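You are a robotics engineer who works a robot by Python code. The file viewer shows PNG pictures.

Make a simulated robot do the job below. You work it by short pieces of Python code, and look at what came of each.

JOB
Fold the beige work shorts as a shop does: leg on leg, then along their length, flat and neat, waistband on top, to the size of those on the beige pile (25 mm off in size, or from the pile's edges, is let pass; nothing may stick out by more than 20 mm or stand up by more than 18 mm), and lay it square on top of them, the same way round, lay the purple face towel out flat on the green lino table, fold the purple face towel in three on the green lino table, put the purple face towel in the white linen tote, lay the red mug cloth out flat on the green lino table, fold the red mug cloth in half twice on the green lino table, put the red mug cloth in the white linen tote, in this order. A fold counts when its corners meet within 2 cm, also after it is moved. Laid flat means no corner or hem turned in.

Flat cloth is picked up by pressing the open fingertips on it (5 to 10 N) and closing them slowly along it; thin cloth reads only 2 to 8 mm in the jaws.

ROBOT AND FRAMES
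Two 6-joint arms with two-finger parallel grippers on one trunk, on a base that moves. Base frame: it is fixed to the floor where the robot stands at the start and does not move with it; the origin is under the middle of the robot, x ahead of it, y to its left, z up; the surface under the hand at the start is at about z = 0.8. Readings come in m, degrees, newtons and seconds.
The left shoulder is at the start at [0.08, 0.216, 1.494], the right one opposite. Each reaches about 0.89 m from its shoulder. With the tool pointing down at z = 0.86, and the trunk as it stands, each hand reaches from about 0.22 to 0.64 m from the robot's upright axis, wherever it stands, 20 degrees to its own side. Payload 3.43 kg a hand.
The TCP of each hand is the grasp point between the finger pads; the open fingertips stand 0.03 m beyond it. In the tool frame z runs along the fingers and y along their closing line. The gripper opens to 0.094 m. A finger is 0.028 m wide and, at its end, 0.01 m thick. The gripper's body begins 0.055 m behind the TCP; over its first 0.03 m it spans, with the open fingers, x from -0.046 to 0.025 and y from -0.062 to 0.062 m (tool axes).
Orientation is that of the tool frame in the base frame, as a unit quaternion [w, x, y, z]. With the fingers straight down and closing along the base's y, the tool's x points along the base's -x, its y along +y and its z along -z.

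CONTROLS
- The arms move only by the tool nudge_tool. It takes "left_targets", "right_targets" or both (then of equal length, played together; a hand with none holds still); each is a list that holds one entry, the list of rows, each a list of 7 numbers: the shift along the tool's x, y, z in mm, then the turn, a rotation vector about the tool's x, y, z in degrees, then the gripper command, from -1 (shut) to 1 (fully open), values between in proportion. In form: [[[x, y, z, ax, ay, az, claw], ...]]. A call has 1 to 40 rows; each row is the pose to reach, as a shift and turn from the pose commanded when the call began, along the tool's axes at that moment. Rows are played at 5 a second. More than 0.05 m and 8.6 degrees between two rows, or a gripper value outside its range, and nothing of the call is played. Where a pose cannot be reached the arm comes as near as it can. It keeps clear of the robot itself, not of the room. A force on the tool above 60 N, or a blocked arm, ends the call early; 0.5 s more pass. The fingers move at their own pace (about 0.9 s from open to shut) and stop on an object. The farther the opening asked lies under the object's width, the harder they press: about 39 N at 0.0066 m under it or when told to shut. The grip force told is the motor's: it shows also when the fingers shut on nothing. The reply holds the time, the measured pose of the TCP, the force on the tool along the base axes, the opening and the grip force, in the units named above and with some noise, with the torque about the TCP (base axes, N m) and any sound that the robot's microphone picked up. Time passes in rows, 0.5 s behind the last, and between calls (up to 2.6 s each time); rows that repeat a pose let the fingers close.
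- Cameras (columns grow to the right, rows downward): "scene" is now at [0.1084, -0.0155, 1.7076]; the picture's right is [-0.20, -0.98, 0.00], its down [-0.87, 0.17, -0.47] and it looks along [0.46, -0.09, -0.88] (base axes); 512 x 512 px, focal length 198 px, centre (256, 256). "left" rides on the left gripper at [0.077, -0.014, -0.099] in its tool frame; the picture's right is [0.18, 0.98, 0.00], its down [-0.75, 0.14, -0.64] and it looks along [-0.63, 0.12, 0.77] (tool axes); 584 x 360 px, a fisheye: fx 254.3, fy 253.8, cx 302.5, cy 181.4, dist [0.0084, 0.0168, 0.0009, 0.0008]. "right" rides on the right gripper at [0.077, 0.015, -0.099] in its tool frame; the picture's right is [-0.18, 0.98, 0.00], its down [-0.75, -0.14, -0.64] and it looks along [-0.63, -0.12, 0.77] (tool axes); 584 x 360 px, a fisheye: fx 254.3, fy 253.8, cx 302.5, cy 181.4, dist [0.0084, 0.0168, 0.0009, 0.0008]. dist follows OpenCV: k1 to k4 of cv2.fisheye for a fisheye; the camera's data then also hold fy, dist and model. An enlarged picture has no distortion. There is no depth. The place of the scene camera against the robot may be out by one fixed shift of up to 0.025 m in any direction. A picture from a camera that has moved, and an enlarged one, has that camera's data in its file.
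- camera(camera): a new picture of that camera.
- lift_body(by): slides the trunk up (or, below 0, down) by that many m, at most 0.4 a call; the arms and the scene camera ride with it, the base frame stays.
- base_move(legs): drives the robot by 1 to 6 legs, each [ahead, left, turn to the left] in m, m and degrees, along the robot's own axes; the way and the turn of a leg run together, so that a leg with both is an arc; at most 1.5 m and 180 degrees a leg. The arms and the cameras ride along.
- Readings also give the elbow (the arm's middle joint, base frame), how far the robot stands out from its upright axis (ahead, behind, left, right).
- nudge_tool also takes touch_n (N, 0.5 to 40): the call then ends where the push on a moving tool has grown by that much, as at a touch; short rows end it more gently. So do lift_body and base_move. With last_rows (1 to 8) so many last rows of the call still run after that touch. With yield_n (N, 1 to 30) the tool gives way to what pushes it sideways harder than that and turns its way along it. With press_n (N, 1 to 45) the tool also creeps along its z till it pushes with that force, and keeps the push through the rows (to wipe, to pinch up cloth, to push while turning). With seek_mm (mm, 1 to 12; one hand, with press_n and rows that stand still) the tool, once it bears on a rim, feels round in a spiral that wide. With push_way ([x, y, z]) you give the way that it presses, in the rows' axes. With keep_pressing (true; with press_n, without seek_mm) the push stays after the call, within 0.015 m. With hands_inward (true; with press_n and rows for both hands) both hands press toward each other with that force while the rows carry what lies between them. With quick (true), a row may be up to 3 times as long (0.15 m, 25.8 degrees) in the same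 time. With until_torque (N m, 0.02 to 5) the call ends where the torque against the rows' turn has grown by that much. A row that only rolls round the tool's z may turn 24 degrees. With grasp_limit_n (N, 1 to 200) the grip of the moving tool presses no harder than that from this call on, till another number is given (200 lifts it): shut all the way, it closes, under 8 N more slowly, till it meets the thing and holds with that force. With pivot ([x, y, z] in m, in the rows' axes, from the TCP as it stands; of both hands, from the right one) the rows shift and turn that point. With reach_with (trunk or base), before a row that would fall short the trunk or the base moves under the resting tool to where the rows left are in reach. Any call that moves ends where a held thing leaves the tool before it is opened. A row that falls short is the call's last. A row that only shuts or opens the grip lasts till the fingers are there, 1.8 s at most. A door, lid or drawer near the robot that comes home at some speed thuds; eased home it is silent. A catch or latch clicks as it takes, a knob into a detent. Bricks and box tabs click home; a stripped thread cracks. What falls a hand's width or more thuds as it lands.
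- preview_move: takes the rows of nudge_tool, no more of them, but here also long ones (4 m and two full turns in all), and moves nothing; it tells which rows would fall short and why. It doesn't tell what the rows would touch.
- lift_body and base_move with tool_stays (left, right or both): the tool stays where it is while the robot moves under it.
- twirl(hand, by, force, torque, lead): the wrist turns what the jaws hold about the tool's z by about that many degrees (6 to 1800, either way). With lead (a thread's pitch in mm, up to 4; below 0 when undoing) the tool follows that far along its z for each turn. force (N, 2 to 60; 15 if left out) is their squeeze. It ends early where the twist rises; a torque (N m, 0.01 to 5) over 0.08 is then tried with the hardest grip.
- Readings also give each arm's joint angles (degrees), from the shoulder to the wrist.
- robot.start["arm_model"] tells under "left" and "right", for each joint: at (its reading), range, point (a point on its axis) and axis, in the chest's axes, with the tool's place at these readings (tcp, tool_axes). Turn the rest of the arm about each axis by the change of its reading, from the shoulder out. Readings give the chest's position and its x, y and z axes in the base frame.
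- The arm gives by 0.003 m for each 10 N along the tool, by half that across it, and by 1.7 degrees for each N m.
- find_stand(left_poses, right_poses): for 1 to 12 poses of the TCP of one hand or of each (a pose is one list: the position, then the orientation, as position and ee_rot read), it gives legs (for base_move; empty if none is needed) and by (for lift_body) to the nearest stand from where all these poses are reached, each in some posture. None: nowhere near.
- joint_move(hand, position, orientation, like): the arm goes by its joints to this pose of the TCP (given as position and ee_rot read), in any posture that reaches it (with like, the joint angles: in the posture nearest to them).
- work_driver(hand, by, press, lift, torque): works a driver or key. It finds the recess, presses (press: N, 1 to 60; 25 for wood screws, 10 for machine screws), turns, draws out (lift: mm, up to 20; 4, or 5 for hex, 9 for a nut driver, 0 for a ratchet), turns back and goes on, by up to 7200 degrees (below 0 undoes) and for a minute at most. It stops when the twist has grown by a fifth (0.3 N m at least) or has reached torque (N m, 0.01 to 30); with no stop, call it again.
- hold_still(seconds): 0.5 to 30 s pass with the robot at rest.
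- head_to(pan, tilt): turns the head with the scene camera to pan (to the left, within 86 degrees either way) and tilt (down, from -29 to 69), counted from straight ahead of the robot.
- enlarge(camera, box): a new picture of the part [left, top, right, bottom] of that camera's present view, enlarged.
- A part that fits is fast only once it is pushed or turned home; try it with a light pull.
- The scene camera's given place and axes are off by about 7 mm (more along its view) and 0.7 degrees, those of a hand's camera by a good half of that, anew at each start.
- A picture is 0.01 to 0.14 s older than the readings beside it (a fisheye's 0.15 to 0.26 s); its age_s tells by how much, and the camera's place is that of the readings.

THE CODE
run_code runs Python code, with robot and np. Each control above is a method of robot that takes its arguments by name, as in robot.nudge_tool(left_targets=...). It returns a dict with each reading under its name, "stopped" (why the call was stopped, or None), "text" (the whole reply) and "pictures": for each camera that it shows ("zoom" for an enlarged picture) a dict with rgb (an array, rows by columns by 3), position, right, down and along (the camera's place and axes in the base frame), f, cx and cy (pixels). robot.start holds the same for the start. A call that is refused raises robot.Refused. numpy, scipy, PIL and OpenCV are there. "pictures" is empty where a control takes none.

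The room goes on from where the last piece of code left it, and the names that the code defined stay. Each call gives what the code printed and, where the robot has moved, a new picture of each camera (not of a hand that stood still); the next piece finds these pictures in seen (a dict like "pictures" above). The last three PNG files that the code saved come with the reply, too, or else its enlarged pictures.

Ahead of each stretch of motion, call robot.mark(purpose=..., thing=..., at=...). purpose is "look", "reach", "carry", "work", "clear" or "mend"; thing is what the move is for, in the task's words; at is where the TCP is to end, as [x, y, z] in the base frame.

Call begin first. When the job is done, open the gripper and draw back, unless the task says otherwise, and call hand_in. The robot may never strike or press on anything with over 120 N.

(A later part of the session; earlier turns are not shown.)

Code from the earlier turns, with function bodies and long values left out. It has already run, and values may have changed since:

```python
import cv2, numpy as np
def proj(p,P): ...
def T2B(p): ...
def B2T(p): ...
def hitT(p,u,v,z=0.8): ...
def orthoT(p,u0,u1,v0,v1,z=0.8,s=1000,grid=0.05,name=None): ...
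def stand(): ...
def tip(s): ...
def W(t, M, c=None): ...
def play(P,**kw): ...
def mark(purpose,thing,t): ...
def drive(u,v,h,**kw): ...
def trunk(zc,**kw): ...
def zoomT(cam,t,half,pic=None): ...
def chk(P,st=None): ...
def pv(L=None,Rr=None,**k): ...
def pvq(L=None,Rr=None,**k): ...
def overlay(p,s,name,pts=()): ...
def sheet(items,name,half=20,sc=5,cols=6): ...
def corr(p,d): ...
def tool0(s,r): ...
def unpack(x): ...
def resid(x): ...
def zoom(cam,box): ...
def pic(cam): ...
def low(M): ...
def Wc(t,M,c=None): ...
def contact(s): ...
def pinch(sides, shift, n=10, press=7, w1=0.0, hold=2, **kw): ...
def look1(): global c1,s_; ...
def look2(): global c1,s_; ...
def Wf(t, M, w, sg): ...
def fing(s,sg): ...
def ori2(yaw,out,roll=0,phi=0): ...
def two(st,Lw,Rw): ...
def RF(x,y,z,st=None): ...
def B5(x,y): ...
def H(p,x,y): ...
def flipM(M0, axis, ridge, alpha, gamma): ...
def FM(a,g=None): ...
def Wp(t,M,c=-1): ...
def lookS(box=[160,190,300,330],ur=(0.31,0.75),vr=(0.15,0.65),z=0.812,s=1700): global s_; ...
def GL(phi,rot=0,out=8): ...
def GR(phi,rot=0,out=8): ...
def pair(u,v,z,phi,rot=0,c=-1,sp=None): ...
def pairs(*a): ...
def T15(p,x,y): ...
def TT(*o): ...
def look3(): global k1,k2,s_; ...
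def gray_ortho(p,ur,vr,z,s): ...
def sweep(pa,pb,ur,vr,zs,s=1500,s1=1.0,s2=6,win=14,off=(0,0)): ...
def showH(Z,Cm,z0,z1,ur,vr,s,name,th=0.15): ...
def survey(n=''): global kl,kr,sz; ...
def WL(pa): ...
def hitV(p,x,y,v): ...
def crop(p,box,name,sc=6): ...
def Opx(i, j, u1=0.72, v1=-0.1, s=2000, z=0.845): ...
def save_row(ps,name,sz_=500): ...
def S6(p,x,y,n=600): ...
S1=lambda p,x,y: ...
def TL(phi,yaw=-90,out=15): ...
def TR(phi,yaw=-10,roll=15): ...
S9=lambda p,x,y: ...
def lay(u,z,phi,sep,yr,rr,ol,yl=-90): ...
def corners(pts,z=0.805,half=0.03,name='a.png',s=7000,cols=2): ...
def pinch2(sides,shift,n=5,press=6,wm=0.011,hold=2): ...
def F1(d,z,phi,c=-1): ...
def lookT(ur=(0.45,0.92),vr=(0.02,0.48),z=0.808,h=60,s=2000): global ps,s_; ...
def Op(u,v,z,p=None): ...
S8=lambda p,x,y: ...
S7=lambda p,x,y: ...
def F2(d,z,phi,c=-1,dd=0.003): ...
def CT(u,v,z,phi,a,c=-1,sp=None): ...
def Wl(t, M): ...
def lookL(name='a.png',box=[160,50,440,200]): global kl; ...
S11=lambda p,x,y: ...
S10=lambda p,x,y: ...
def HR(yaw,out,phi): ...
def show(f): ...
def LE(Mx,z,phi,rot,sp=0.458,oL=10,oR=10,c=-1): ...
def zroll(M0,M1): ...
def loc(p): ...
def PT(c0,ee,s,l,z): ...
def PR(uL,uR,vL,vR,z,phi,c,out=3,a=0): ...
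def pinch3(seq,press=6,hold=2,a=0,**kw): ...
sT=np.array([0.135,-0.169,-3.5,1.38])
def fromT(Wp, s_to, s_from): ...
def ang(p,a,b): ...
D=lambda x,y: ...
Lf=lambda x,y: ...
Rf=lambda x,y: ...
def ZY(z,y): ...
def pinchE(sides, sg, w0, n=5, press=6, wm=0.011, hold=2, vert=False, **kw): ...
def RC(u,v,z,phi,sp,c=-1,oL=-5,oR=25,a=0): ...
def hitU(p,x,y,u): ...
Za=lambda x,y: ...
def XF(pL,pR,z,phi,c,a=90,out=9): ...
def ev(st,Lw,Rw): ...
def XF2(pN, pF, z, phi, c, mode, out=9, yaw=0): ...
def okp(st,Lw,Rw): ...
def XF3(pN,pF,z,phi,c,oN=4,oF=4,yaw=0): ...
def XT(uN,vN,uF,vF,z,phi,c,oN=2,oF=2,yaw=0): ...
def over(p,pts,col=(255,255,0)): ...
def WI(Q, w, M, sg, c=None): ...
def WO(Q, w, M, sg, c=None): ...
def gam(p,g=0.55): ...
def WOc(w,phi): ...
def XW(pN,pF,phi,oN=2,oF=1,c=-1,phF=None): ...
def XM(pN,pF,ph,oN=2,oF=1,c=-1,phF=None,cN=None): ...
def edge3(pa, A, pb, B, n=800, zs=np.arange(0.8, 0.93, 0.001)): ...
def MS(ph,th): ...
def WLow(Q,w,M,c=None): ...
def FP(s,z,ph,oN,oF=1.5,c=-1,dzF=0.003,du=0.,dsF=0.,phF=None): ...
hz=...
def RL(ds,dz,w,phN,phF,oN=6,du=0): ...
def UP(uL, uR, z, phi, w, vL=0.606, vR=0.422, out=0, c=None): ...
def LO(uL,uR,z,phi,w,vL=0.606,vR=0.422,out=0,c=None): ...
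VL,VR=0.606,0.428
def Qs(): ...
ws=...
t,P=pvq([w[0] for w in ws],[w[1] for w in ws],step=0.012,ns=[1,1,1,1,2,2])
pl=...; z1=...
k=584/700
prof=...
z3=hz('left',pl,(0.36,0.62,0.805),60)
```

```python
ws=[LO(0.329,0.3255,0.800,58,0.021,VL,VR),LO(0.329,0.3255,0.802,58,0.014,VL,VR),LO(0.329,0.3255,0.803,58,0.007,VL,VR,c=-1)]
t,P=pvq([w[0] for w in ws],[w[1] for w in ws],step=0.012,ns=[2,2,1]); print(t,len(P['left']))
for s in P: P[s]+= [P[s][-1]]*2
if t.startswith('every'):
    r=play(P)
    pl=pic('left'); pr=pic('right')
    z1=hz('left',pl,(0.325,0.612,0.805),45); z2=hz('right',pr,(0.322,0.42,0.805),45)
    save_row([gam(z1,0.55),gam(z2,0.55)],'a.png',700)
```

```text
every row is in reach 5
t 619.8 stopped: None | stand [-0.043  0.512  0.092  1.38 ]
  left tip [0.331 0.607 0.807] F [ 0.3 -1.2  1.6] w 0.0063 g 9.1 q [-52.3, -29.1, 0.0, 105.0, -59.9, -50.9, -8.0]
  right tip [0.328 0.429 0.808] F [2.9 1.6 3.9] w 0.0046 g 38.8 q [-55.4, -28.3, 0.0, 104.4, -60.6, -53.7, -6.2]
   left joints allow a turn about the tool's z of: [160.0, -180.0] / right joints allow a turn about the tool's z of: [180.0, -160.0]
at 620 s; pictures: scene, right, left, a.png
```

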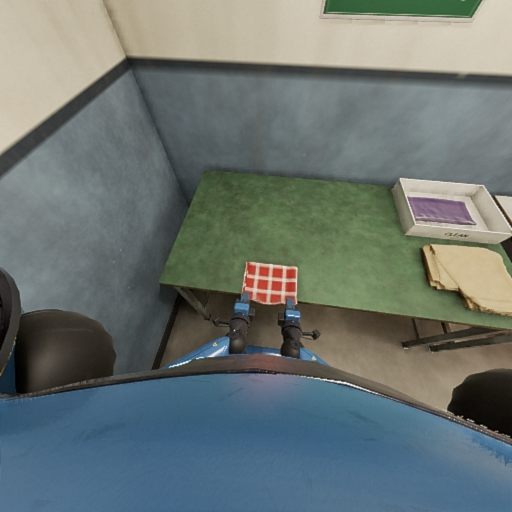

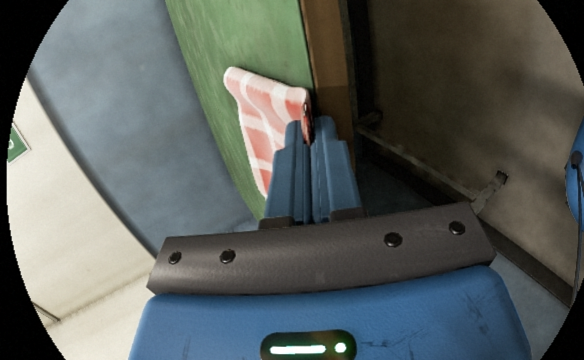

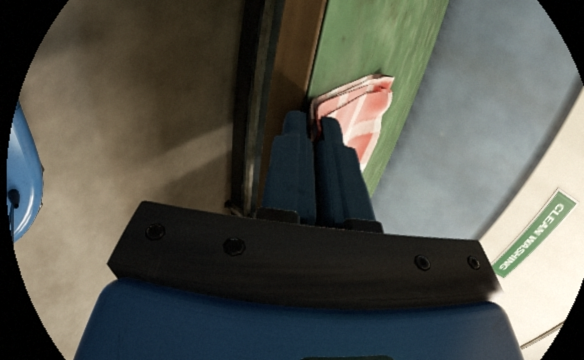

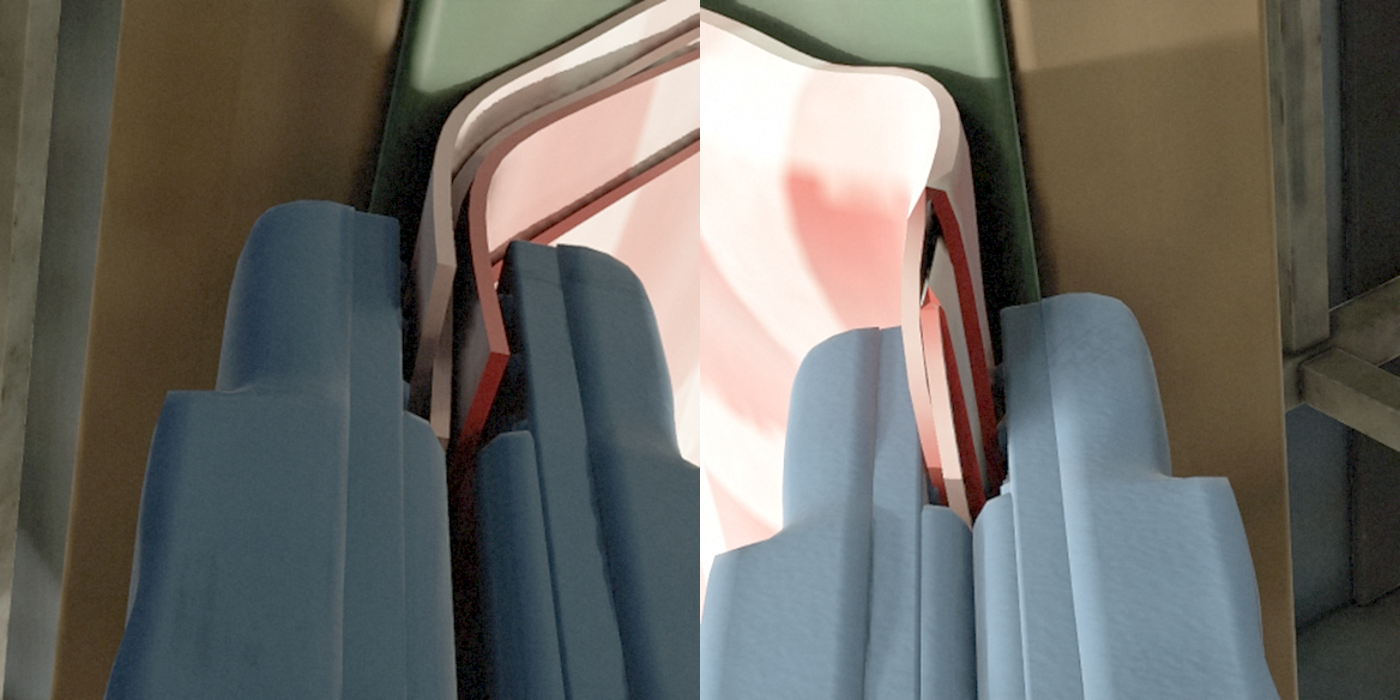

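```python
print(sT)
SP=0.178
def HP(u,vc,z,phi,c=-1,out=0,du=0.0015): return PR(u+du,u-du,vc+SP/2,vc-SP/2,z,phi,c,out=out)
sC_=np.array([0.135,-0.169,-3.5,1.38]); sL_=np.array([0.135,-0.169,-3.5,1.272])
for vc in (-0.305,-0.32):
    print('vc',vc)
    two(sC_,*HP(0.955,vc,1.09,41)); two(sC_,*HP(0.97,vc,1.10,43))
    for u,z,ph in ((0.97,0.992,43),(1.0,0.98,45),(0.97,0.955,41),(0.94,0.935,36),(0.90,0.895,30),(0.868,0.862,26),(0.845,0.84,22),(0.845,0.84,30),(0.845,0.84,38)):
        print((u,z,ph),end=' '); two(sL_,*HP(u,vc,z,ph))
```

```text
[ 0.135 -0.169 -3.5    1.38 ]
vc -0.305
L [-21.  55.  54. -16. -71. -66.] 0.0 R [ -3.  48.  67.   0. -74. -90.] 0.0 clear 0.078 elb 1.20
L [-20.  57.  50. -17. -68. -65.] 0.0 R [ -3.  50.  64.   0. -71. -90.] 0.0 clear 0.078 elb 1.21
(0.97, 0.992, 43) L [-20.  57.  50. -17. -68. -65.] 0.0 R [ -3.  50.  64.   0. -71. -90.] 0.0 clear 0.078 elb 1.10
(1.0, 0.98, 45) L [-19.  63.  34. -19. -56. -62.] 0.0 R [ -3.  54.  52.   0. -62. -90.] 0.0 clear 0.078 elb 1.14
(0.97, 0.955, 41) L [-20.  57.  44. -17. -64. -64.] 0.0 R [ -3.  50.  59.   0. -68. -90.] 0.0 clear 0.078 elb 1.11
(0.94, 0.935, 36) L [-21.  53.  50. -15. -71. -65.] 0.0 R [ -3.  46.  64.   0. -74. -90.] 0.0 clear 0.078 elb 1.09
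(0.9, 0.895, 30) L [-21.  48.  55. -12. -76. -65.] 0.0 R [ -3.  42.  68.   0. -80. -90.] 0.0 clear 0.078 elb 1.06
(0.868, 0.862, 26) L [-22.  44.  59. -11. -79. -65.] 0.0 R [ -3.  37.  71.   0. -83. -90.] 0.0 clear 0.078 elb 1.04
(0.845, 0.84, 22) L [-22.  42.  59.  -9. -82. -64.] 0.0 R [ -3.  35.  72.   0. -85. -90.] 0.0 clear 0.078 elb 1.03
(0.845, 0.84, 30) L [-24.  37.  67. -14. -77. -63.] 0.0 R [ -3.  30.  79.   0. -79. -91.] 0.0 clear 0.078 elb 1.00
(0.845, 0.84, 38) L [-25.  32.  72. -18. -71. -61.] 0.0 R [ -3.  25.  84.   0. -71. -91.] 0.0 clear 0.078 elb 0.98
vc -0.32
L [-22.  56.  51. -17. -70. -64.] 0.0 R [ -2.  48.  67.   1. -74. -92.] 0.0 clear 0.078 elb 1.21
L [-22.  58.  47. -18. -67. -64.] 0.0 R [ -2.  50.  64.   1. -71. -92.] 0.0 clear 0.078 elb 1.22
(0.97, 0.992, 43) L [-22.  58.  47. -18. -67. -64.] 0.0 R [ -2.  50.  64.   1. -71. -92.] 0.0 clear 0.078 elb 1.11
(1.0, 0.98, 45) L [-21.  66.  28. -21. -54. -60.] 0.0 R [ -2.  54.  52.   1. -62. -92.] 0.0 clear 0.078 elb 1.16
(0.97, 0.955, 41) L [-21.  59.  40. -18. -62. -62.] 0.0 R [ -2.  50.  59.   1. -68. -92.] 0.0 clear 0.078 elb 1.12
(0.94, 0.935, 36) L [-22.  55.  47. -16. -69. -63.] 0.0 R [ -2.  47.  64.   1. -74. -92.] 0.0 clear 0.078 elb 1.10
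(0.9, 0.895, 30) L [-23.  50.  52. -13. -75. -64.] 0.0 R [ -2.  42.  68.   1. -80. -92.] 0.0 clear 0.078 elb 1.07
(0.868, 0.862, 26) L [-23.  46.  56. -12. -78. -63.] 0.0 R [ -1.  37.  71.   1. -83. -92.] 0.0 clear 0.078 elb 1.05
(0.845, 0.84, 22) L [-24.  44.  57. -10. -81. -63.] 0.0 R [ -1.  35.  72.   1. -85. -92.] 0.0 clear 0.078 elb 1.04
(0.845, 0.84, 30) L [-25.  38.  65. -14. -76. -61.] 0.0 R [ -1.  30.  79.   1. -79. -92.] 0.0 clear 0.078 elb 1.01
(0.845, 0.84, 38) L [-26.  33.  70. -19. -70. -59.] 0.0 R [ -1.  25.  84.   1. -71. -92.] 0.0 clear 0.078 elb 0.99
at 620 s; pictures: none, as the robot has not moved
```

```python
VC=-0.31
st=stand()
ws=[HP(u,vc,z,ph) for u,vc,z,ph in ((0.333,0.5175,0.825,57),(0.347,0.5175,0.86,54),(0.37,0.5175,0.895,51),(0.405,0.5175,0.93,48),(0.45,0.5175,0.96,46),(0.50,0.512,0.99,45),(0.58,0.49,1.025,44),(0.70,0.45,1.065,43))]
cp=[fromT(w,sT,st) for w in HP(0.965,VC,1.085,42)]
print([ (w[0]+0.03*w[1][:,2]).round(3) for w in cp])
pre=[( (ws[-1][i][0]*0.15+cp[i][0]*0.85),cp[i][1],-1) for i in (0,1)]
ws+= [pre,cp]
t,P=pvq([w[0] for w in ws],[w[1] for w in ws],step=[0.02,0.025,0.03,0.03,0.03,0.035,0.035,0.035,0.03,0.01]); print(t,len(P['left']))
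if t.startswith('every'):
    mark('carry','red mug cloth',(0.84,VC+SP/2,0.868))
    r=play(P)
    pl=pic('left'); pr=pic('right')
    z1=hz('left',pl,tip('left')-[0,0,0.05],110); z2=hz('right',pr,tip('right')-[0,0,0.05],110)
    save_row([gam(z1,0.6),gam(z2,0.6)],'a.png',700)
```

```text
[array([0.79 , 0.512, 1.085]), array([0.798, 0.335, 1.085])]
every row is in reach 24
t 625.2 stopped: None | stand [-0.042  0.512  0.092  1.38 ]
  left tip [0.791 0.514 1.085] F [-2.1 -1.1 -0.4] w 0.0063 g 8.4 q [-20.7, 56.2, 0.0, 49.7, -17.4, -67.3, -64.6]
  right tip [0.8   0.335 1.083] F [0.7 0.7 0. ] w 0.0043 g 39.2 q [-2.8, 49.3, 0.0, 63.3, 0.0, -70.9, -90.5]
   left joints allow a turn about the tool's z of: [100.0, -230.0] / right joints allow a turn about the tool's z of: [260.0, -80.0]
at 626 s; pictures: scene, right, left, a.png
```

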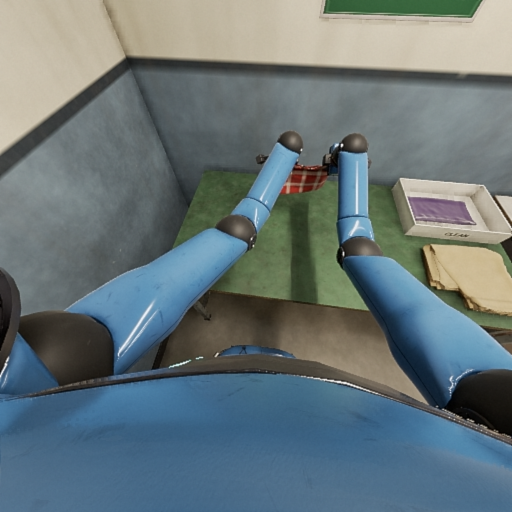

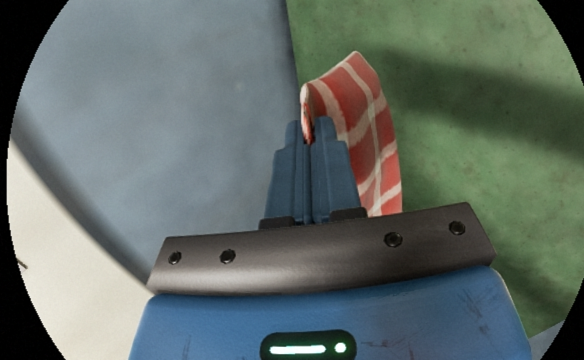

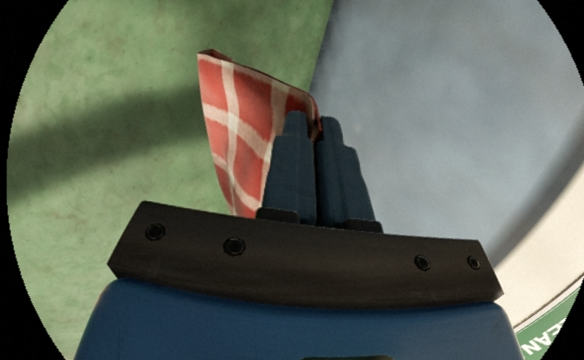

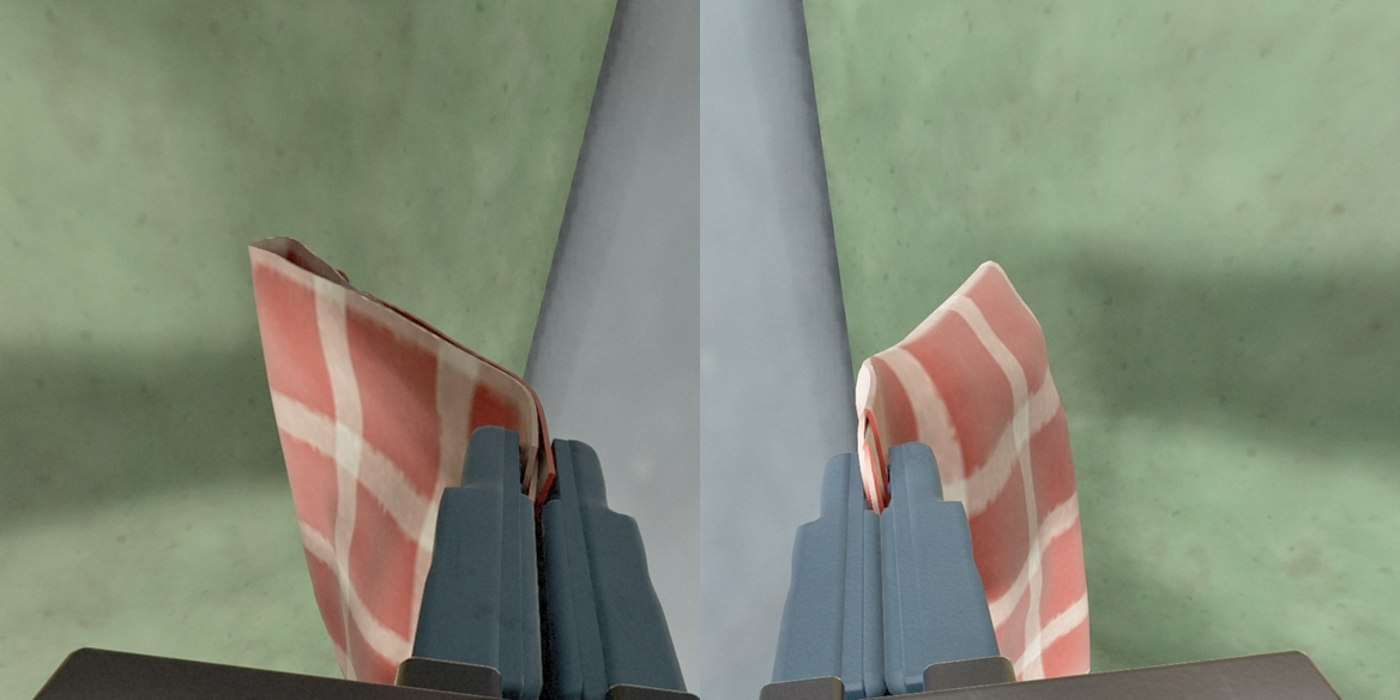

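```python
r=drive(*sT[:3])
ps=pic('scene'); pl=pic('left'); pr=pic('right')
x,y=proj(ps,T2B([0.88,-0.33,0.85])); s_=zoom('scene',[x-60,y-60,x+60,y+60]); orthoT(s_,0.72,1.06,-0.56,-0.10,0.82,s=2000,grid=0.02,name='a.png')
z1=hz('left',pl,(0.93,-0.27,0.85),100); z2=hz('right',pr,(0.93,-0.37,0.85),100)
orthoT(z1,0.72,1.06,-0.56,-0.10,0.82,s=2000,grid=0.02,name='b.png'); orthoT(z2,0.72,1.06,-0.56,-0.10,0.82,s=2000,grid=0.02,name='c.png')
print(B2T(pl['position']),B2T(pr['position']),B2T(ps['position']))
```

```text
t 631.0 stopped: None | stand [ 0.131 -0.165 -3.635  1.38 ]
  left tip [ 0.963 -0.217  1.085] F [-0.7 -1.7  0.2] w 0.0063 g 8.8 q [-20.7, 56.1, 0.0, 49.7, -17.4, -67.4, -64.6]
  right tip [ 0.96  -0.397  1.084] F [ 0.6  0.8 -0.1] w 0.0043 g 38.9 q [-2.8, 49.3, 0.0, 63.4, 0.0, -70.9, -90.5]
[ 0.87  -0.152  1.166] [ 0.865 -0.476  1.175] [ 0.239 -0.16   1.597]
at 632 s; pictures: scene, right, left, a.png, b.png, c.png
```

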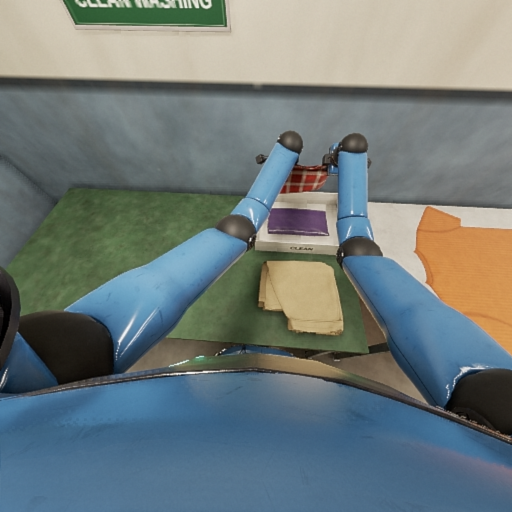

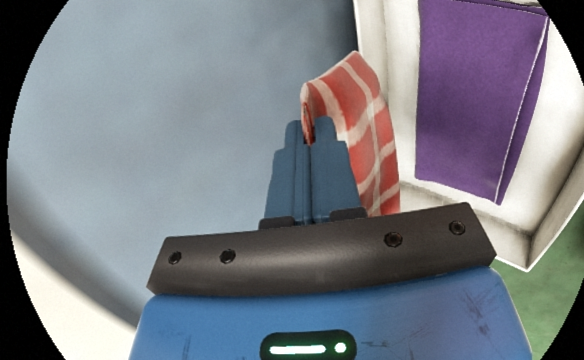

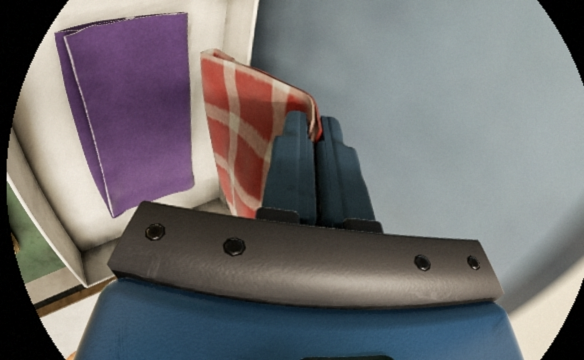

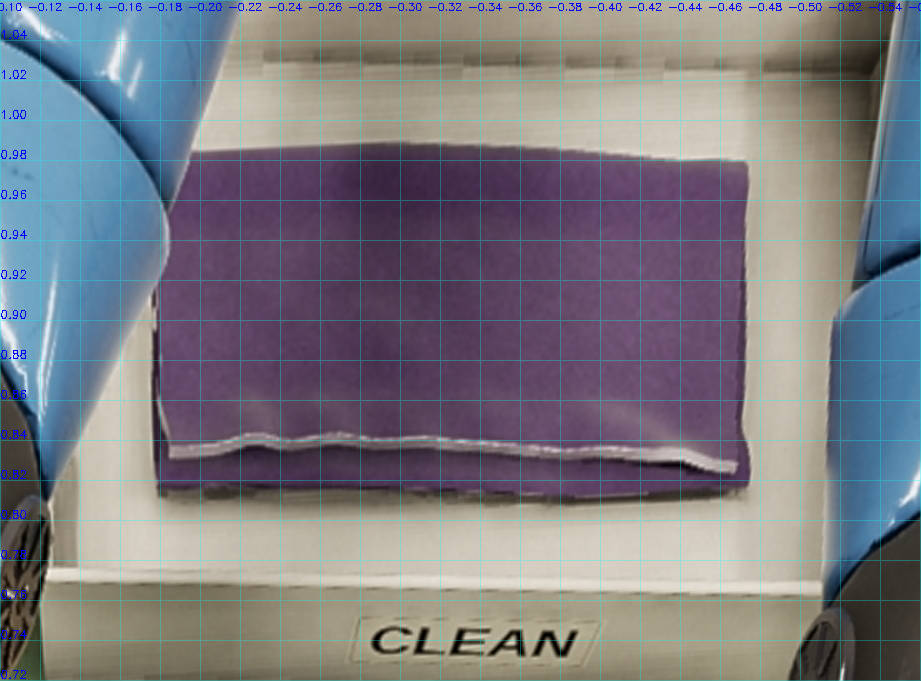

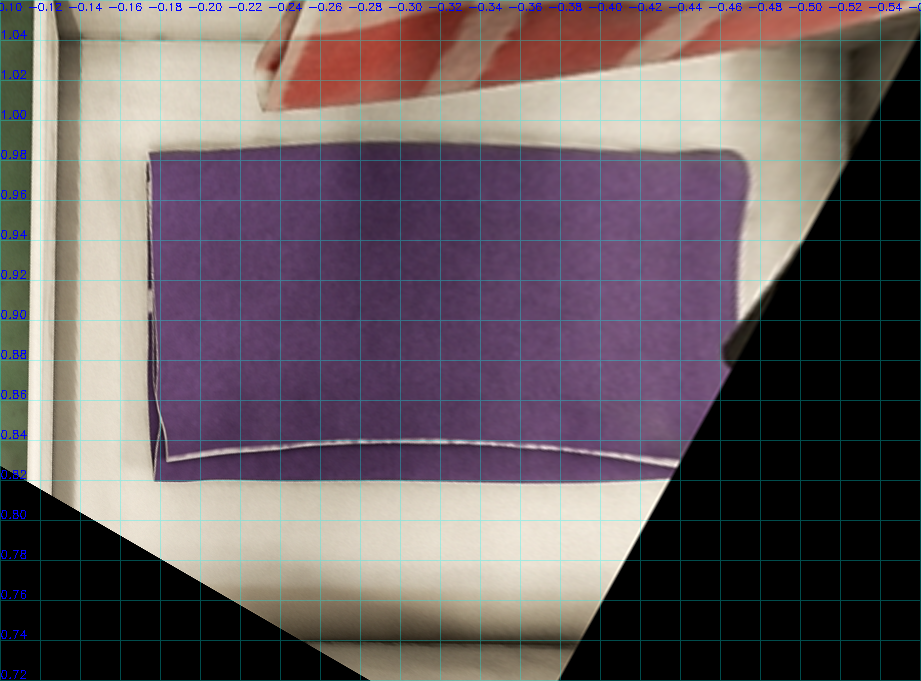

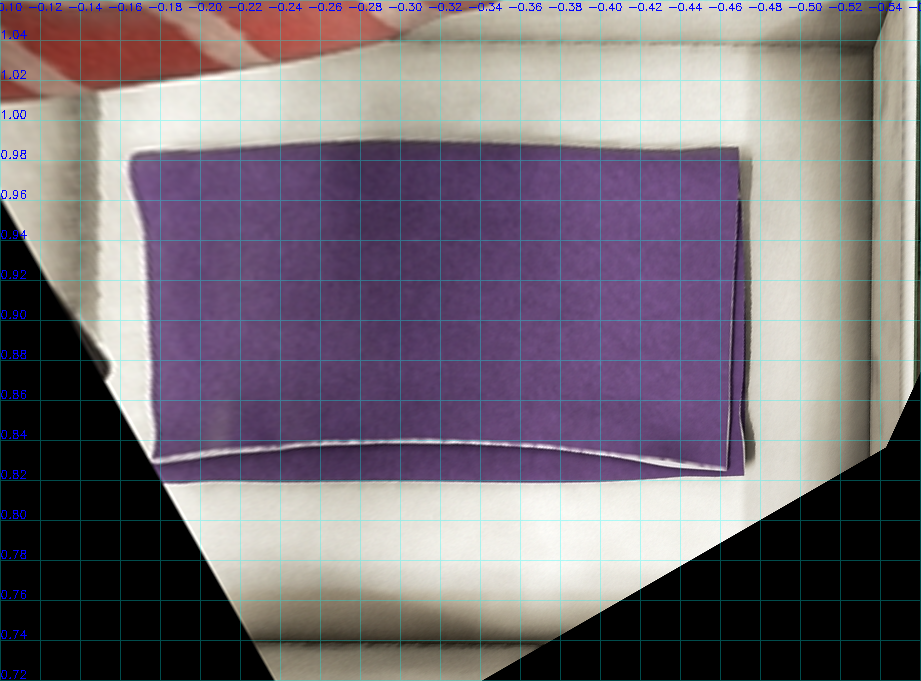

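```python
# height of the towel by matching the two hand views
zl_=zoom('left',[40,0,240,230]); zr_=zoom('right',[380,0,580,230])
import cv2
def patch(p,u,v,z,du=0.012,dv=0.03,n=(25,61)):
    U,V=np.meshgrid(np.linspace(u-du,u+du,n[0]),np.linspace(v-dv,v+dv,n[1]),indexing='ij')
    pts=np.array([proj(p,T2B([a,b,z])) for a,b in zip(U.ravel(),V.ravel())],np.float32)
    g=p['rgb'].astype(np.float32).mean(2)
    return cv2.remap(g,pts[:,0].reshape(n),pts[:,1].reshape(n),cv2.INTER_LINEAR)
save_row([gam(zl_,0.8),gam(zr_,0.8)],'a.png',750)
z3=hz('left',pl,(0.98,-0.21,0.93),35); z4=hz('right',pr,(0.99,-0.415,0.93),35)
save_row([gam(z3,0.6),gam(z4,0.6)],'b.png',700)
x,y=proj(ps,T2B([0.98,-0.31,0.99])); z5=zoom('scene',[x-35,y-35,x+35,y+35]); save_row([gam(z5,0.6)],'c.png',900)
```

```text
at 632 s; pictures: a.png, b.png, c.png
```

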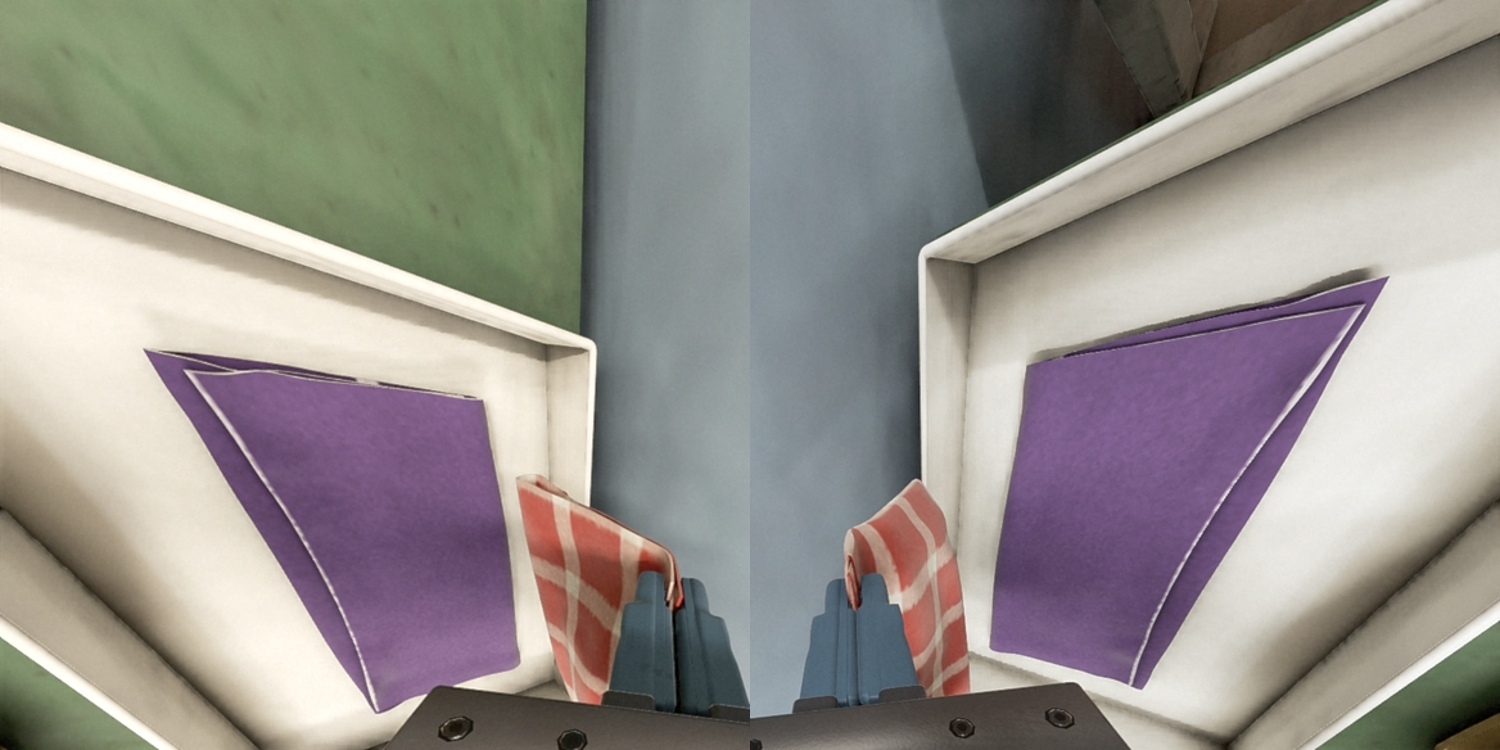

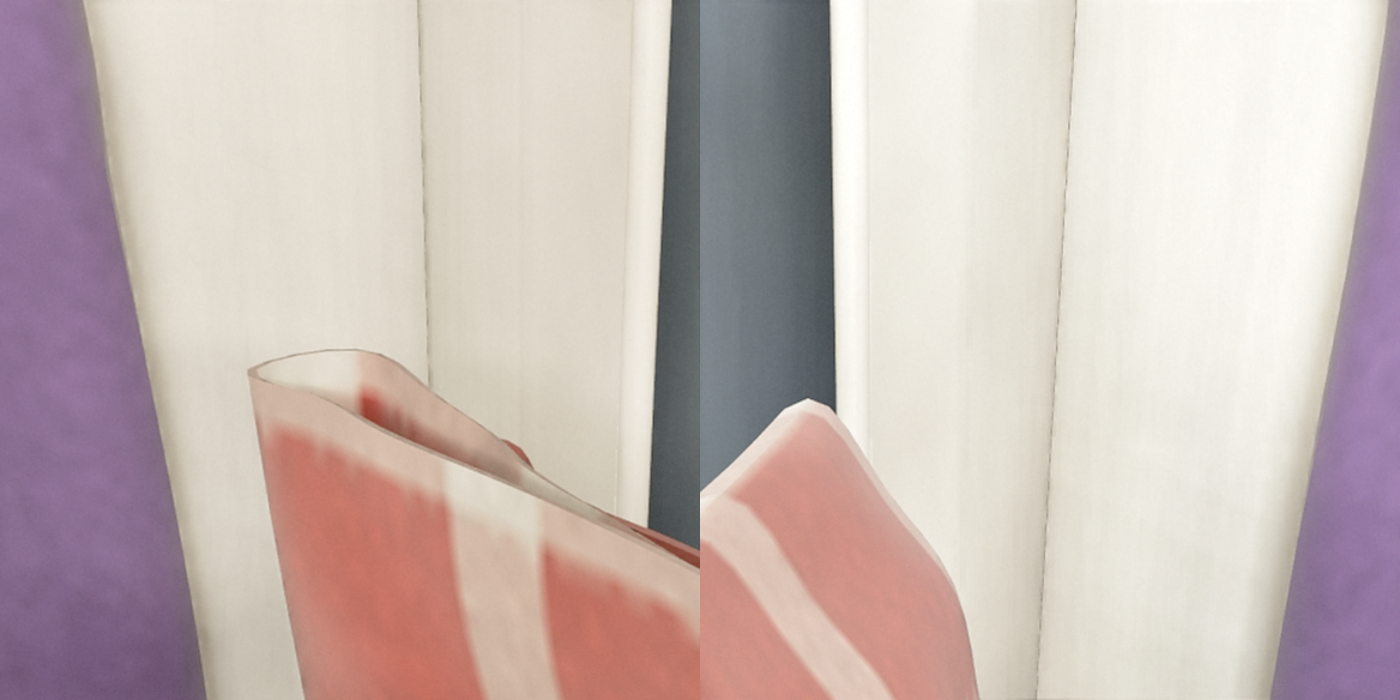

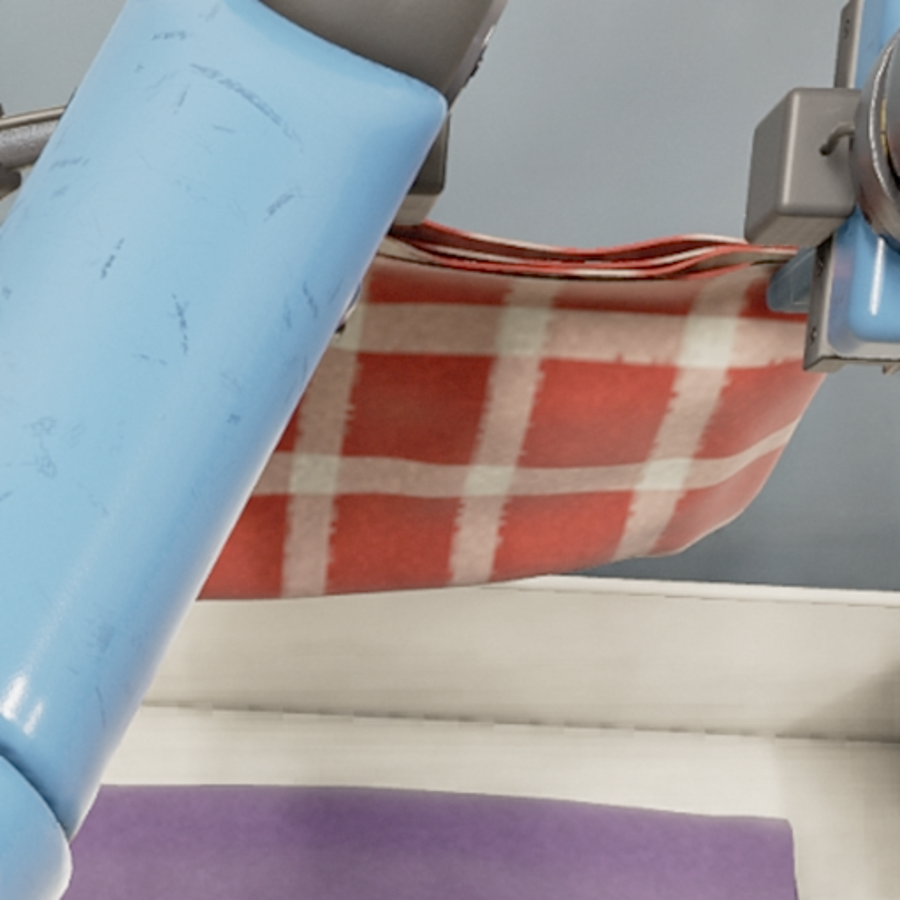

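```python
k=584/700
for z in (0.93,0.937,0.944): print(z,hitT(z3,250*k,373*k,z).round(4),hitT(z4,108*k,400*k,z).round(4))
print('right bottom',TT(S6(z4,108,400,700),S6(z5,745,513,900)))
print('hem L',TT(S6(zl_,184,370,750),S6(zr_,1130-750,686,750)))
print('fold L',TT(S6(zl_,145,349,750),S6(zr_,1143-750,689,750)))
print('hem R',TT(S6(zl_,377,711,750),S6(zr_,1364-750,305,750)))
print('far L',TT(S6(zl_,483,400,750),S6(zr_,991-750,650,750)))
print('far R',TT(S6(zl_,519,666,750),S6(zr_,1028-750,365,750)))
```

```text
0.93 [ 0.962 -0.206  0.93 ] [ 1.024 -0.414  0.93 ]
0.937 [ 0.959 -0.204  0.937] [ 1.019 -0.416  0.937]
0.944 [ 0.957 -0.203  0.944] [ 1.015 -0.418  0.944]
right bottom (array([ 1.007, -0.422,  0.952]), [[16.6, -15.3], [-2.3, -4.5]])
hem L (array([ 0.83 , -0.182,  0.829]), [[-1.0, -0.2], [-0.4, -0.2]])
fold L (array([ 0.819, -0.177,  0.821]), [[-2.9, -0.5], [-1.0, -0.4]])
hem R (array([ 0.825, -0.463,  0.827]), [[0.5, -0.2], [1.4, -0.3]])
far L (array([ 0.979, -0.174,  0.832]), [[-1.8, -0.3], [-1.0, -0.1]])
far R (array([ 0.982, -0.469,  0.825]), [[0.8, -0.1], [1.5, -0.4]])
at 632 s; pictures: none, as the robot has not moved
```

```python
VC=-0.311
def H2(uL,uR,z,phL,phR,c=-1,vc=None,sp=0.179):
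    vc=VC if vc is None else vc
    zL,zR=(z if np.ndim(z) else (z,z))
    return W((uL,vc+sp/2,zL),GL(phL,0,0),c),W((uR,vc-sp/2,zR),GR(phR,0,0),c)
s2=stand().copy(); s2[3]=1.295
lay=[(0.986,0.962,0.997,49,31),(0.982,0.956,0.985,49,30),(0.966,0.947,0.976,47,31),(0.943,0.932,0.963,44,32),(0.918,0.912,0.943,40,32),(0.893,0.889,0.914,35,31),(0.869,0.866,0.884,30,28),(0.849,0.846,0.856,25,25),(0.839,0.836,0.840,22,22)]
for w in lay: print(w,end=' '); two(s2,*H2(*w))
```

```text
(0.986, 0.962, 0.997, 49, 31) L [-21.  57.  44. -22. -57. -61.] 0.0 R [ -2.  59.  48.   1. -76. -91.] 0.0 clear 0.079 elb 1.13
(0.982, 0.956, 0.985, 49, 30) L [-21.  56.  44. -22. -56. -60.] 0.0 R [ -2.  58.  48.   1. -76. -91.] 0.0 clear 0.079 elb 1.12
(0.966, 0.947, 0.976, 47, 31) L [-21.  53.  49. -21. -60. -61.] 0.0 R [ -2.  54.  54.   1. -77. -91.] 0.0 clear 0.080 elb 1.11
(0.943, 0.932, 0.963, 44, 32) L [-22.  50.  55. -19. -65. -62.] 0.0 R [ -2.  50.  60.   1. -78. -91.] 0.0 clear 0.079 elb 1.09
(0.918, 0.912, 0.943, 40, 32) L [-23.  47.  59. -18. -70. -63.] 0.0 R [ -2.  45.  66.   1. -79. -91.] 0.0 clear 0.079 elb 1.07
(0.893, 0.889, 0.914, 35, 31) L [-23.  44.  60. -16. -73. -63.] 0.0 R [ -2.  40.  70.   1. -79. -91.] 0.0 clear 0.079 elb 1.06
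(0.869, 0.866, 0.884, 30, 28) L [-23.  43.  60. -13. -76. -63.] 0.0 R [ -2.  37.  72.   1. -80. -92.] 0.0 clear 0.079 elb 1.05
(0.849, 0.846, 0.856, 25, 25) L [-23.  42.  58. -11. -78. -63.] 0.0 R [ -2.  34.  72.   1. -81. -92.] 0.0 clear 0.079 elb 1.05
(0.839, 0.836, 0.84, 22, 22) L [-23.  42.  56. -10. -78. -63.] 0.0 R [ -2.  34.  70.   1. -82. -92.] 0.0 clear 0.079 elb 1.05
at 632 s; pictures: none, as the robot has not moved
```

```python
mark('carry','red mug cloth',(0.828,VC+0.09,0.868))
r=trunk(1.298)
ws=[H2(*w) for w in lay[:4]]
t,P=pvq([w[0] for w in ws],[w[1] for w in ws],step=0.015,ang=4); print(t,len(P['left']))
if t.startswith('every'):
    r=play(P)
    ps=pic('scene'); pl=pic('left'); pr=pic('right')
    z1=hz('left',pl,(0.96,-0.21,0.88),85); z2=hz('right',pr,(0.96,-0.42,0.88),85)
    save_row([gam(z1,0.7),gam(z2,0.7)],'a.png',750)
    x,y=proj(ps,T2B([0.93,-0.32,0.87])); z5=zoom('scene',[x-45,y-45,x+45,y+45]); save_row([gam(z5,0.7)],'c.png',800)
```

```text
t 633.3 stopped: None | stand [ 0.131 -0.168 -3.66   1.298]
  left tip [ 0.963 -0.22   1.004] F [-0.7 -2.4 -1.5] w 0.0063 g 8.4 q [-20.7, 56.2, 0.0, 49.8, -17.4, -67.5, -64.6]
  right tip [ 0.96  -0.399  1.003] F [ 1.7  2.2 -1.5] w 0.0043 g 39.3 q [-2.8, 49.4, 0.0, 63.3, -0.1, -71.0, -90.5]
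every row is in reach 8
t 636.2 stopped: None | stand [ 0.131 -0.168 -3.66   1.298]
  left tip [ 0.943 -0.22   0.963] F [-1.  -1.7 -0.6] w 0.0063 g 9.0 q [-21.7, 48.8, 0.0, 55.9, -19.3, -64.7, -62.9]
  right tip [ 0.931 -0.399  0.963] F [0.1 1.3 0.9] w 0.0043 g 38.9 q [-2.5, 49.1, 0.0, 60.8, 0.7, -77.9, -91.0]
   left joints allow a turn about the tool's z of: [110.0, -230.0] / right joints allow a turn about the tool's z of: [260.0, -80.0]
at 636 s; pictures: scene, right, left, a.png, c.png
```

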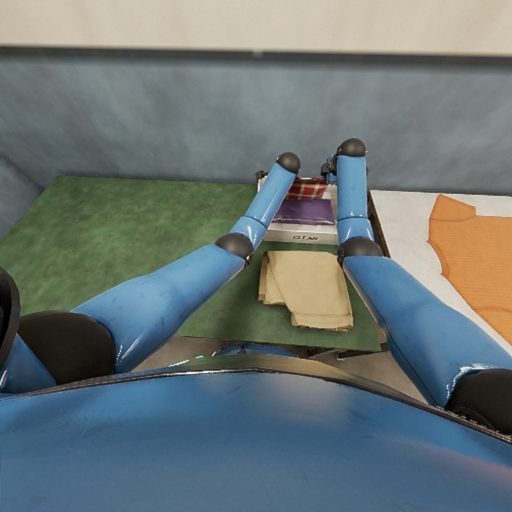

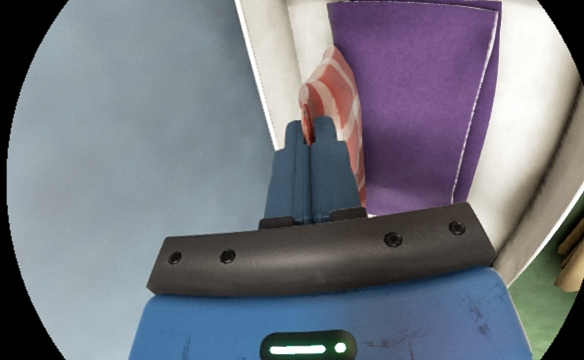

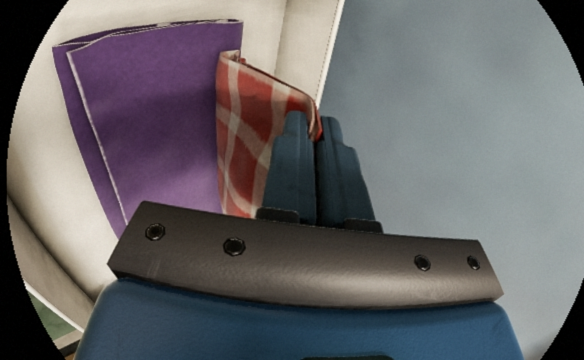

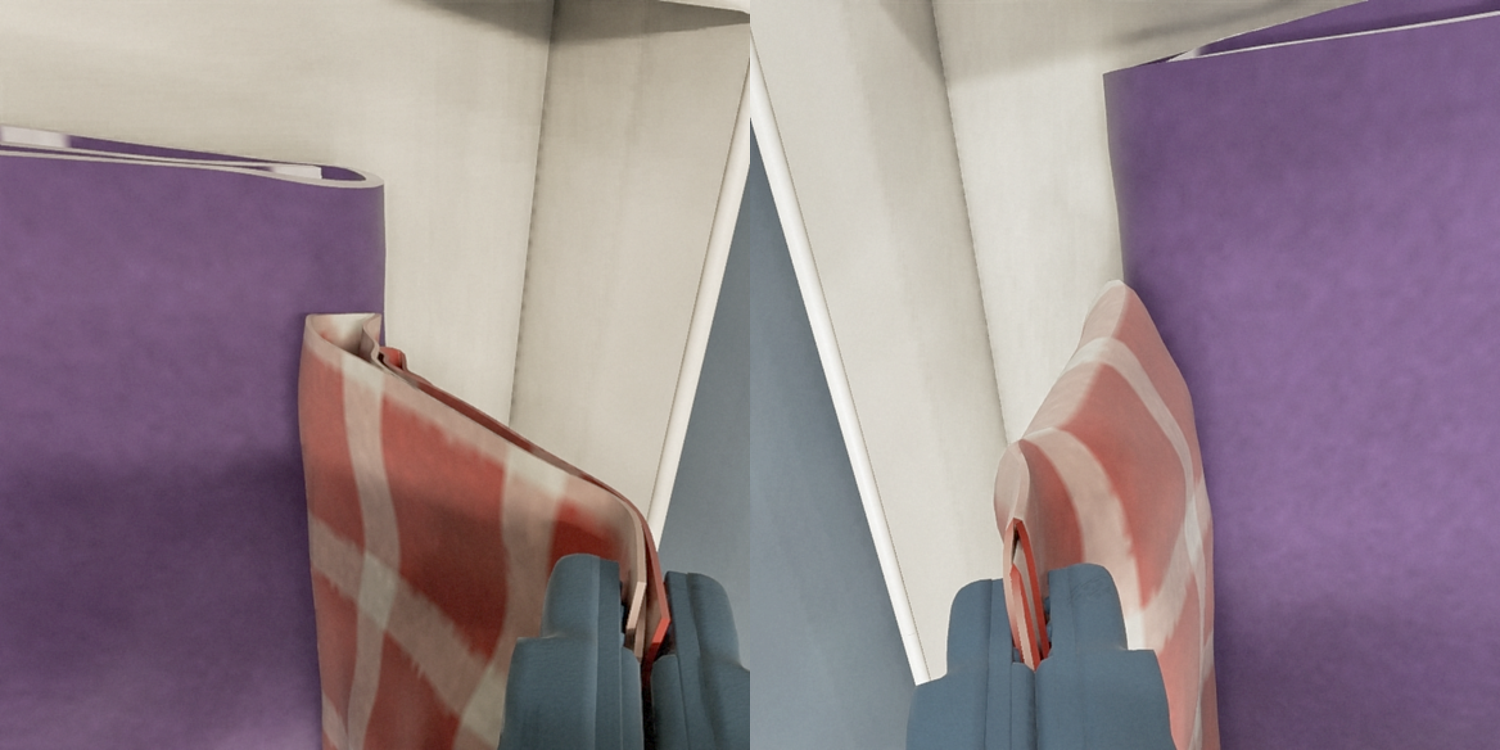

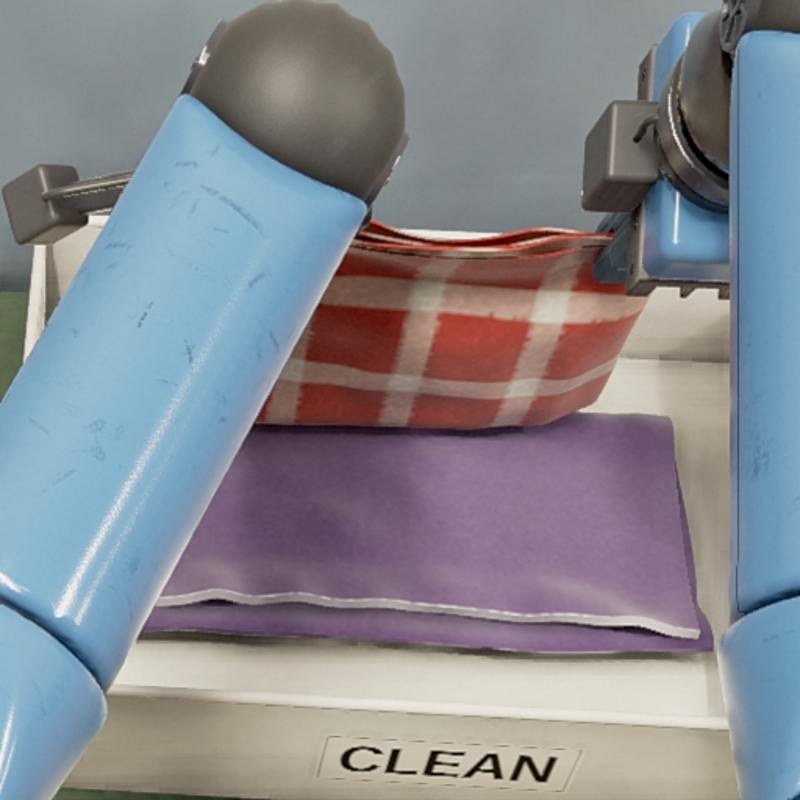

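```python
ws=[H2(*w) for w in lay[4:8]]
t,P=pvq([w[0] for w in ws],[w[1] for w in ws],step=0.02,ang=4); print(t,len(P['left']))
if t.startswith('every'):
    r=play(P)
    ps=pic('scene'); pl=pic('left'); pr=pic('right')
    z1=hz('left',pl,(0.90,-0.21,0.835),100); z2=hz('right',pr,(0.90,-0.42,0.835),100)
    save_row([gam(z1,0.7),gam(z2,0.7)],'a.png',750)
    x,y=proj(ps,T2B([0.90,-0.32,0.85])); z5=zoom('scene',[x-45,y-45,x+45,y+45]); save_row([gam(z5,0.7)],'c.png',800)
```

```text
every row is in reach 8
t 638.6 stopped: None | stand [ 0.131 -0.167 -3.655  1.298]
  left tip [ 0.849 -0.219  0.855] F [0.1 0.  1. ] w 0.0056 g 38.6 q [-22.9, 41.2, 0.0, 58.9, -11.1, -77.5, -63.4]
  right tip [ 0.846 -0.399  0.856] F [ 0.3  1.2 -0.4] w 0.0043 g 39.1 q [-2.4, 34.0, 0.0, 71.7, 0.6, -80.8, -91.1]
   left joints allow a turn about the tool's z of: [110.0, -230.0] / right joints allow a turn about the tool's z of: [260.0, -80.0]
at 639 s; pictures: scene, right, left, a.png, c.png
```

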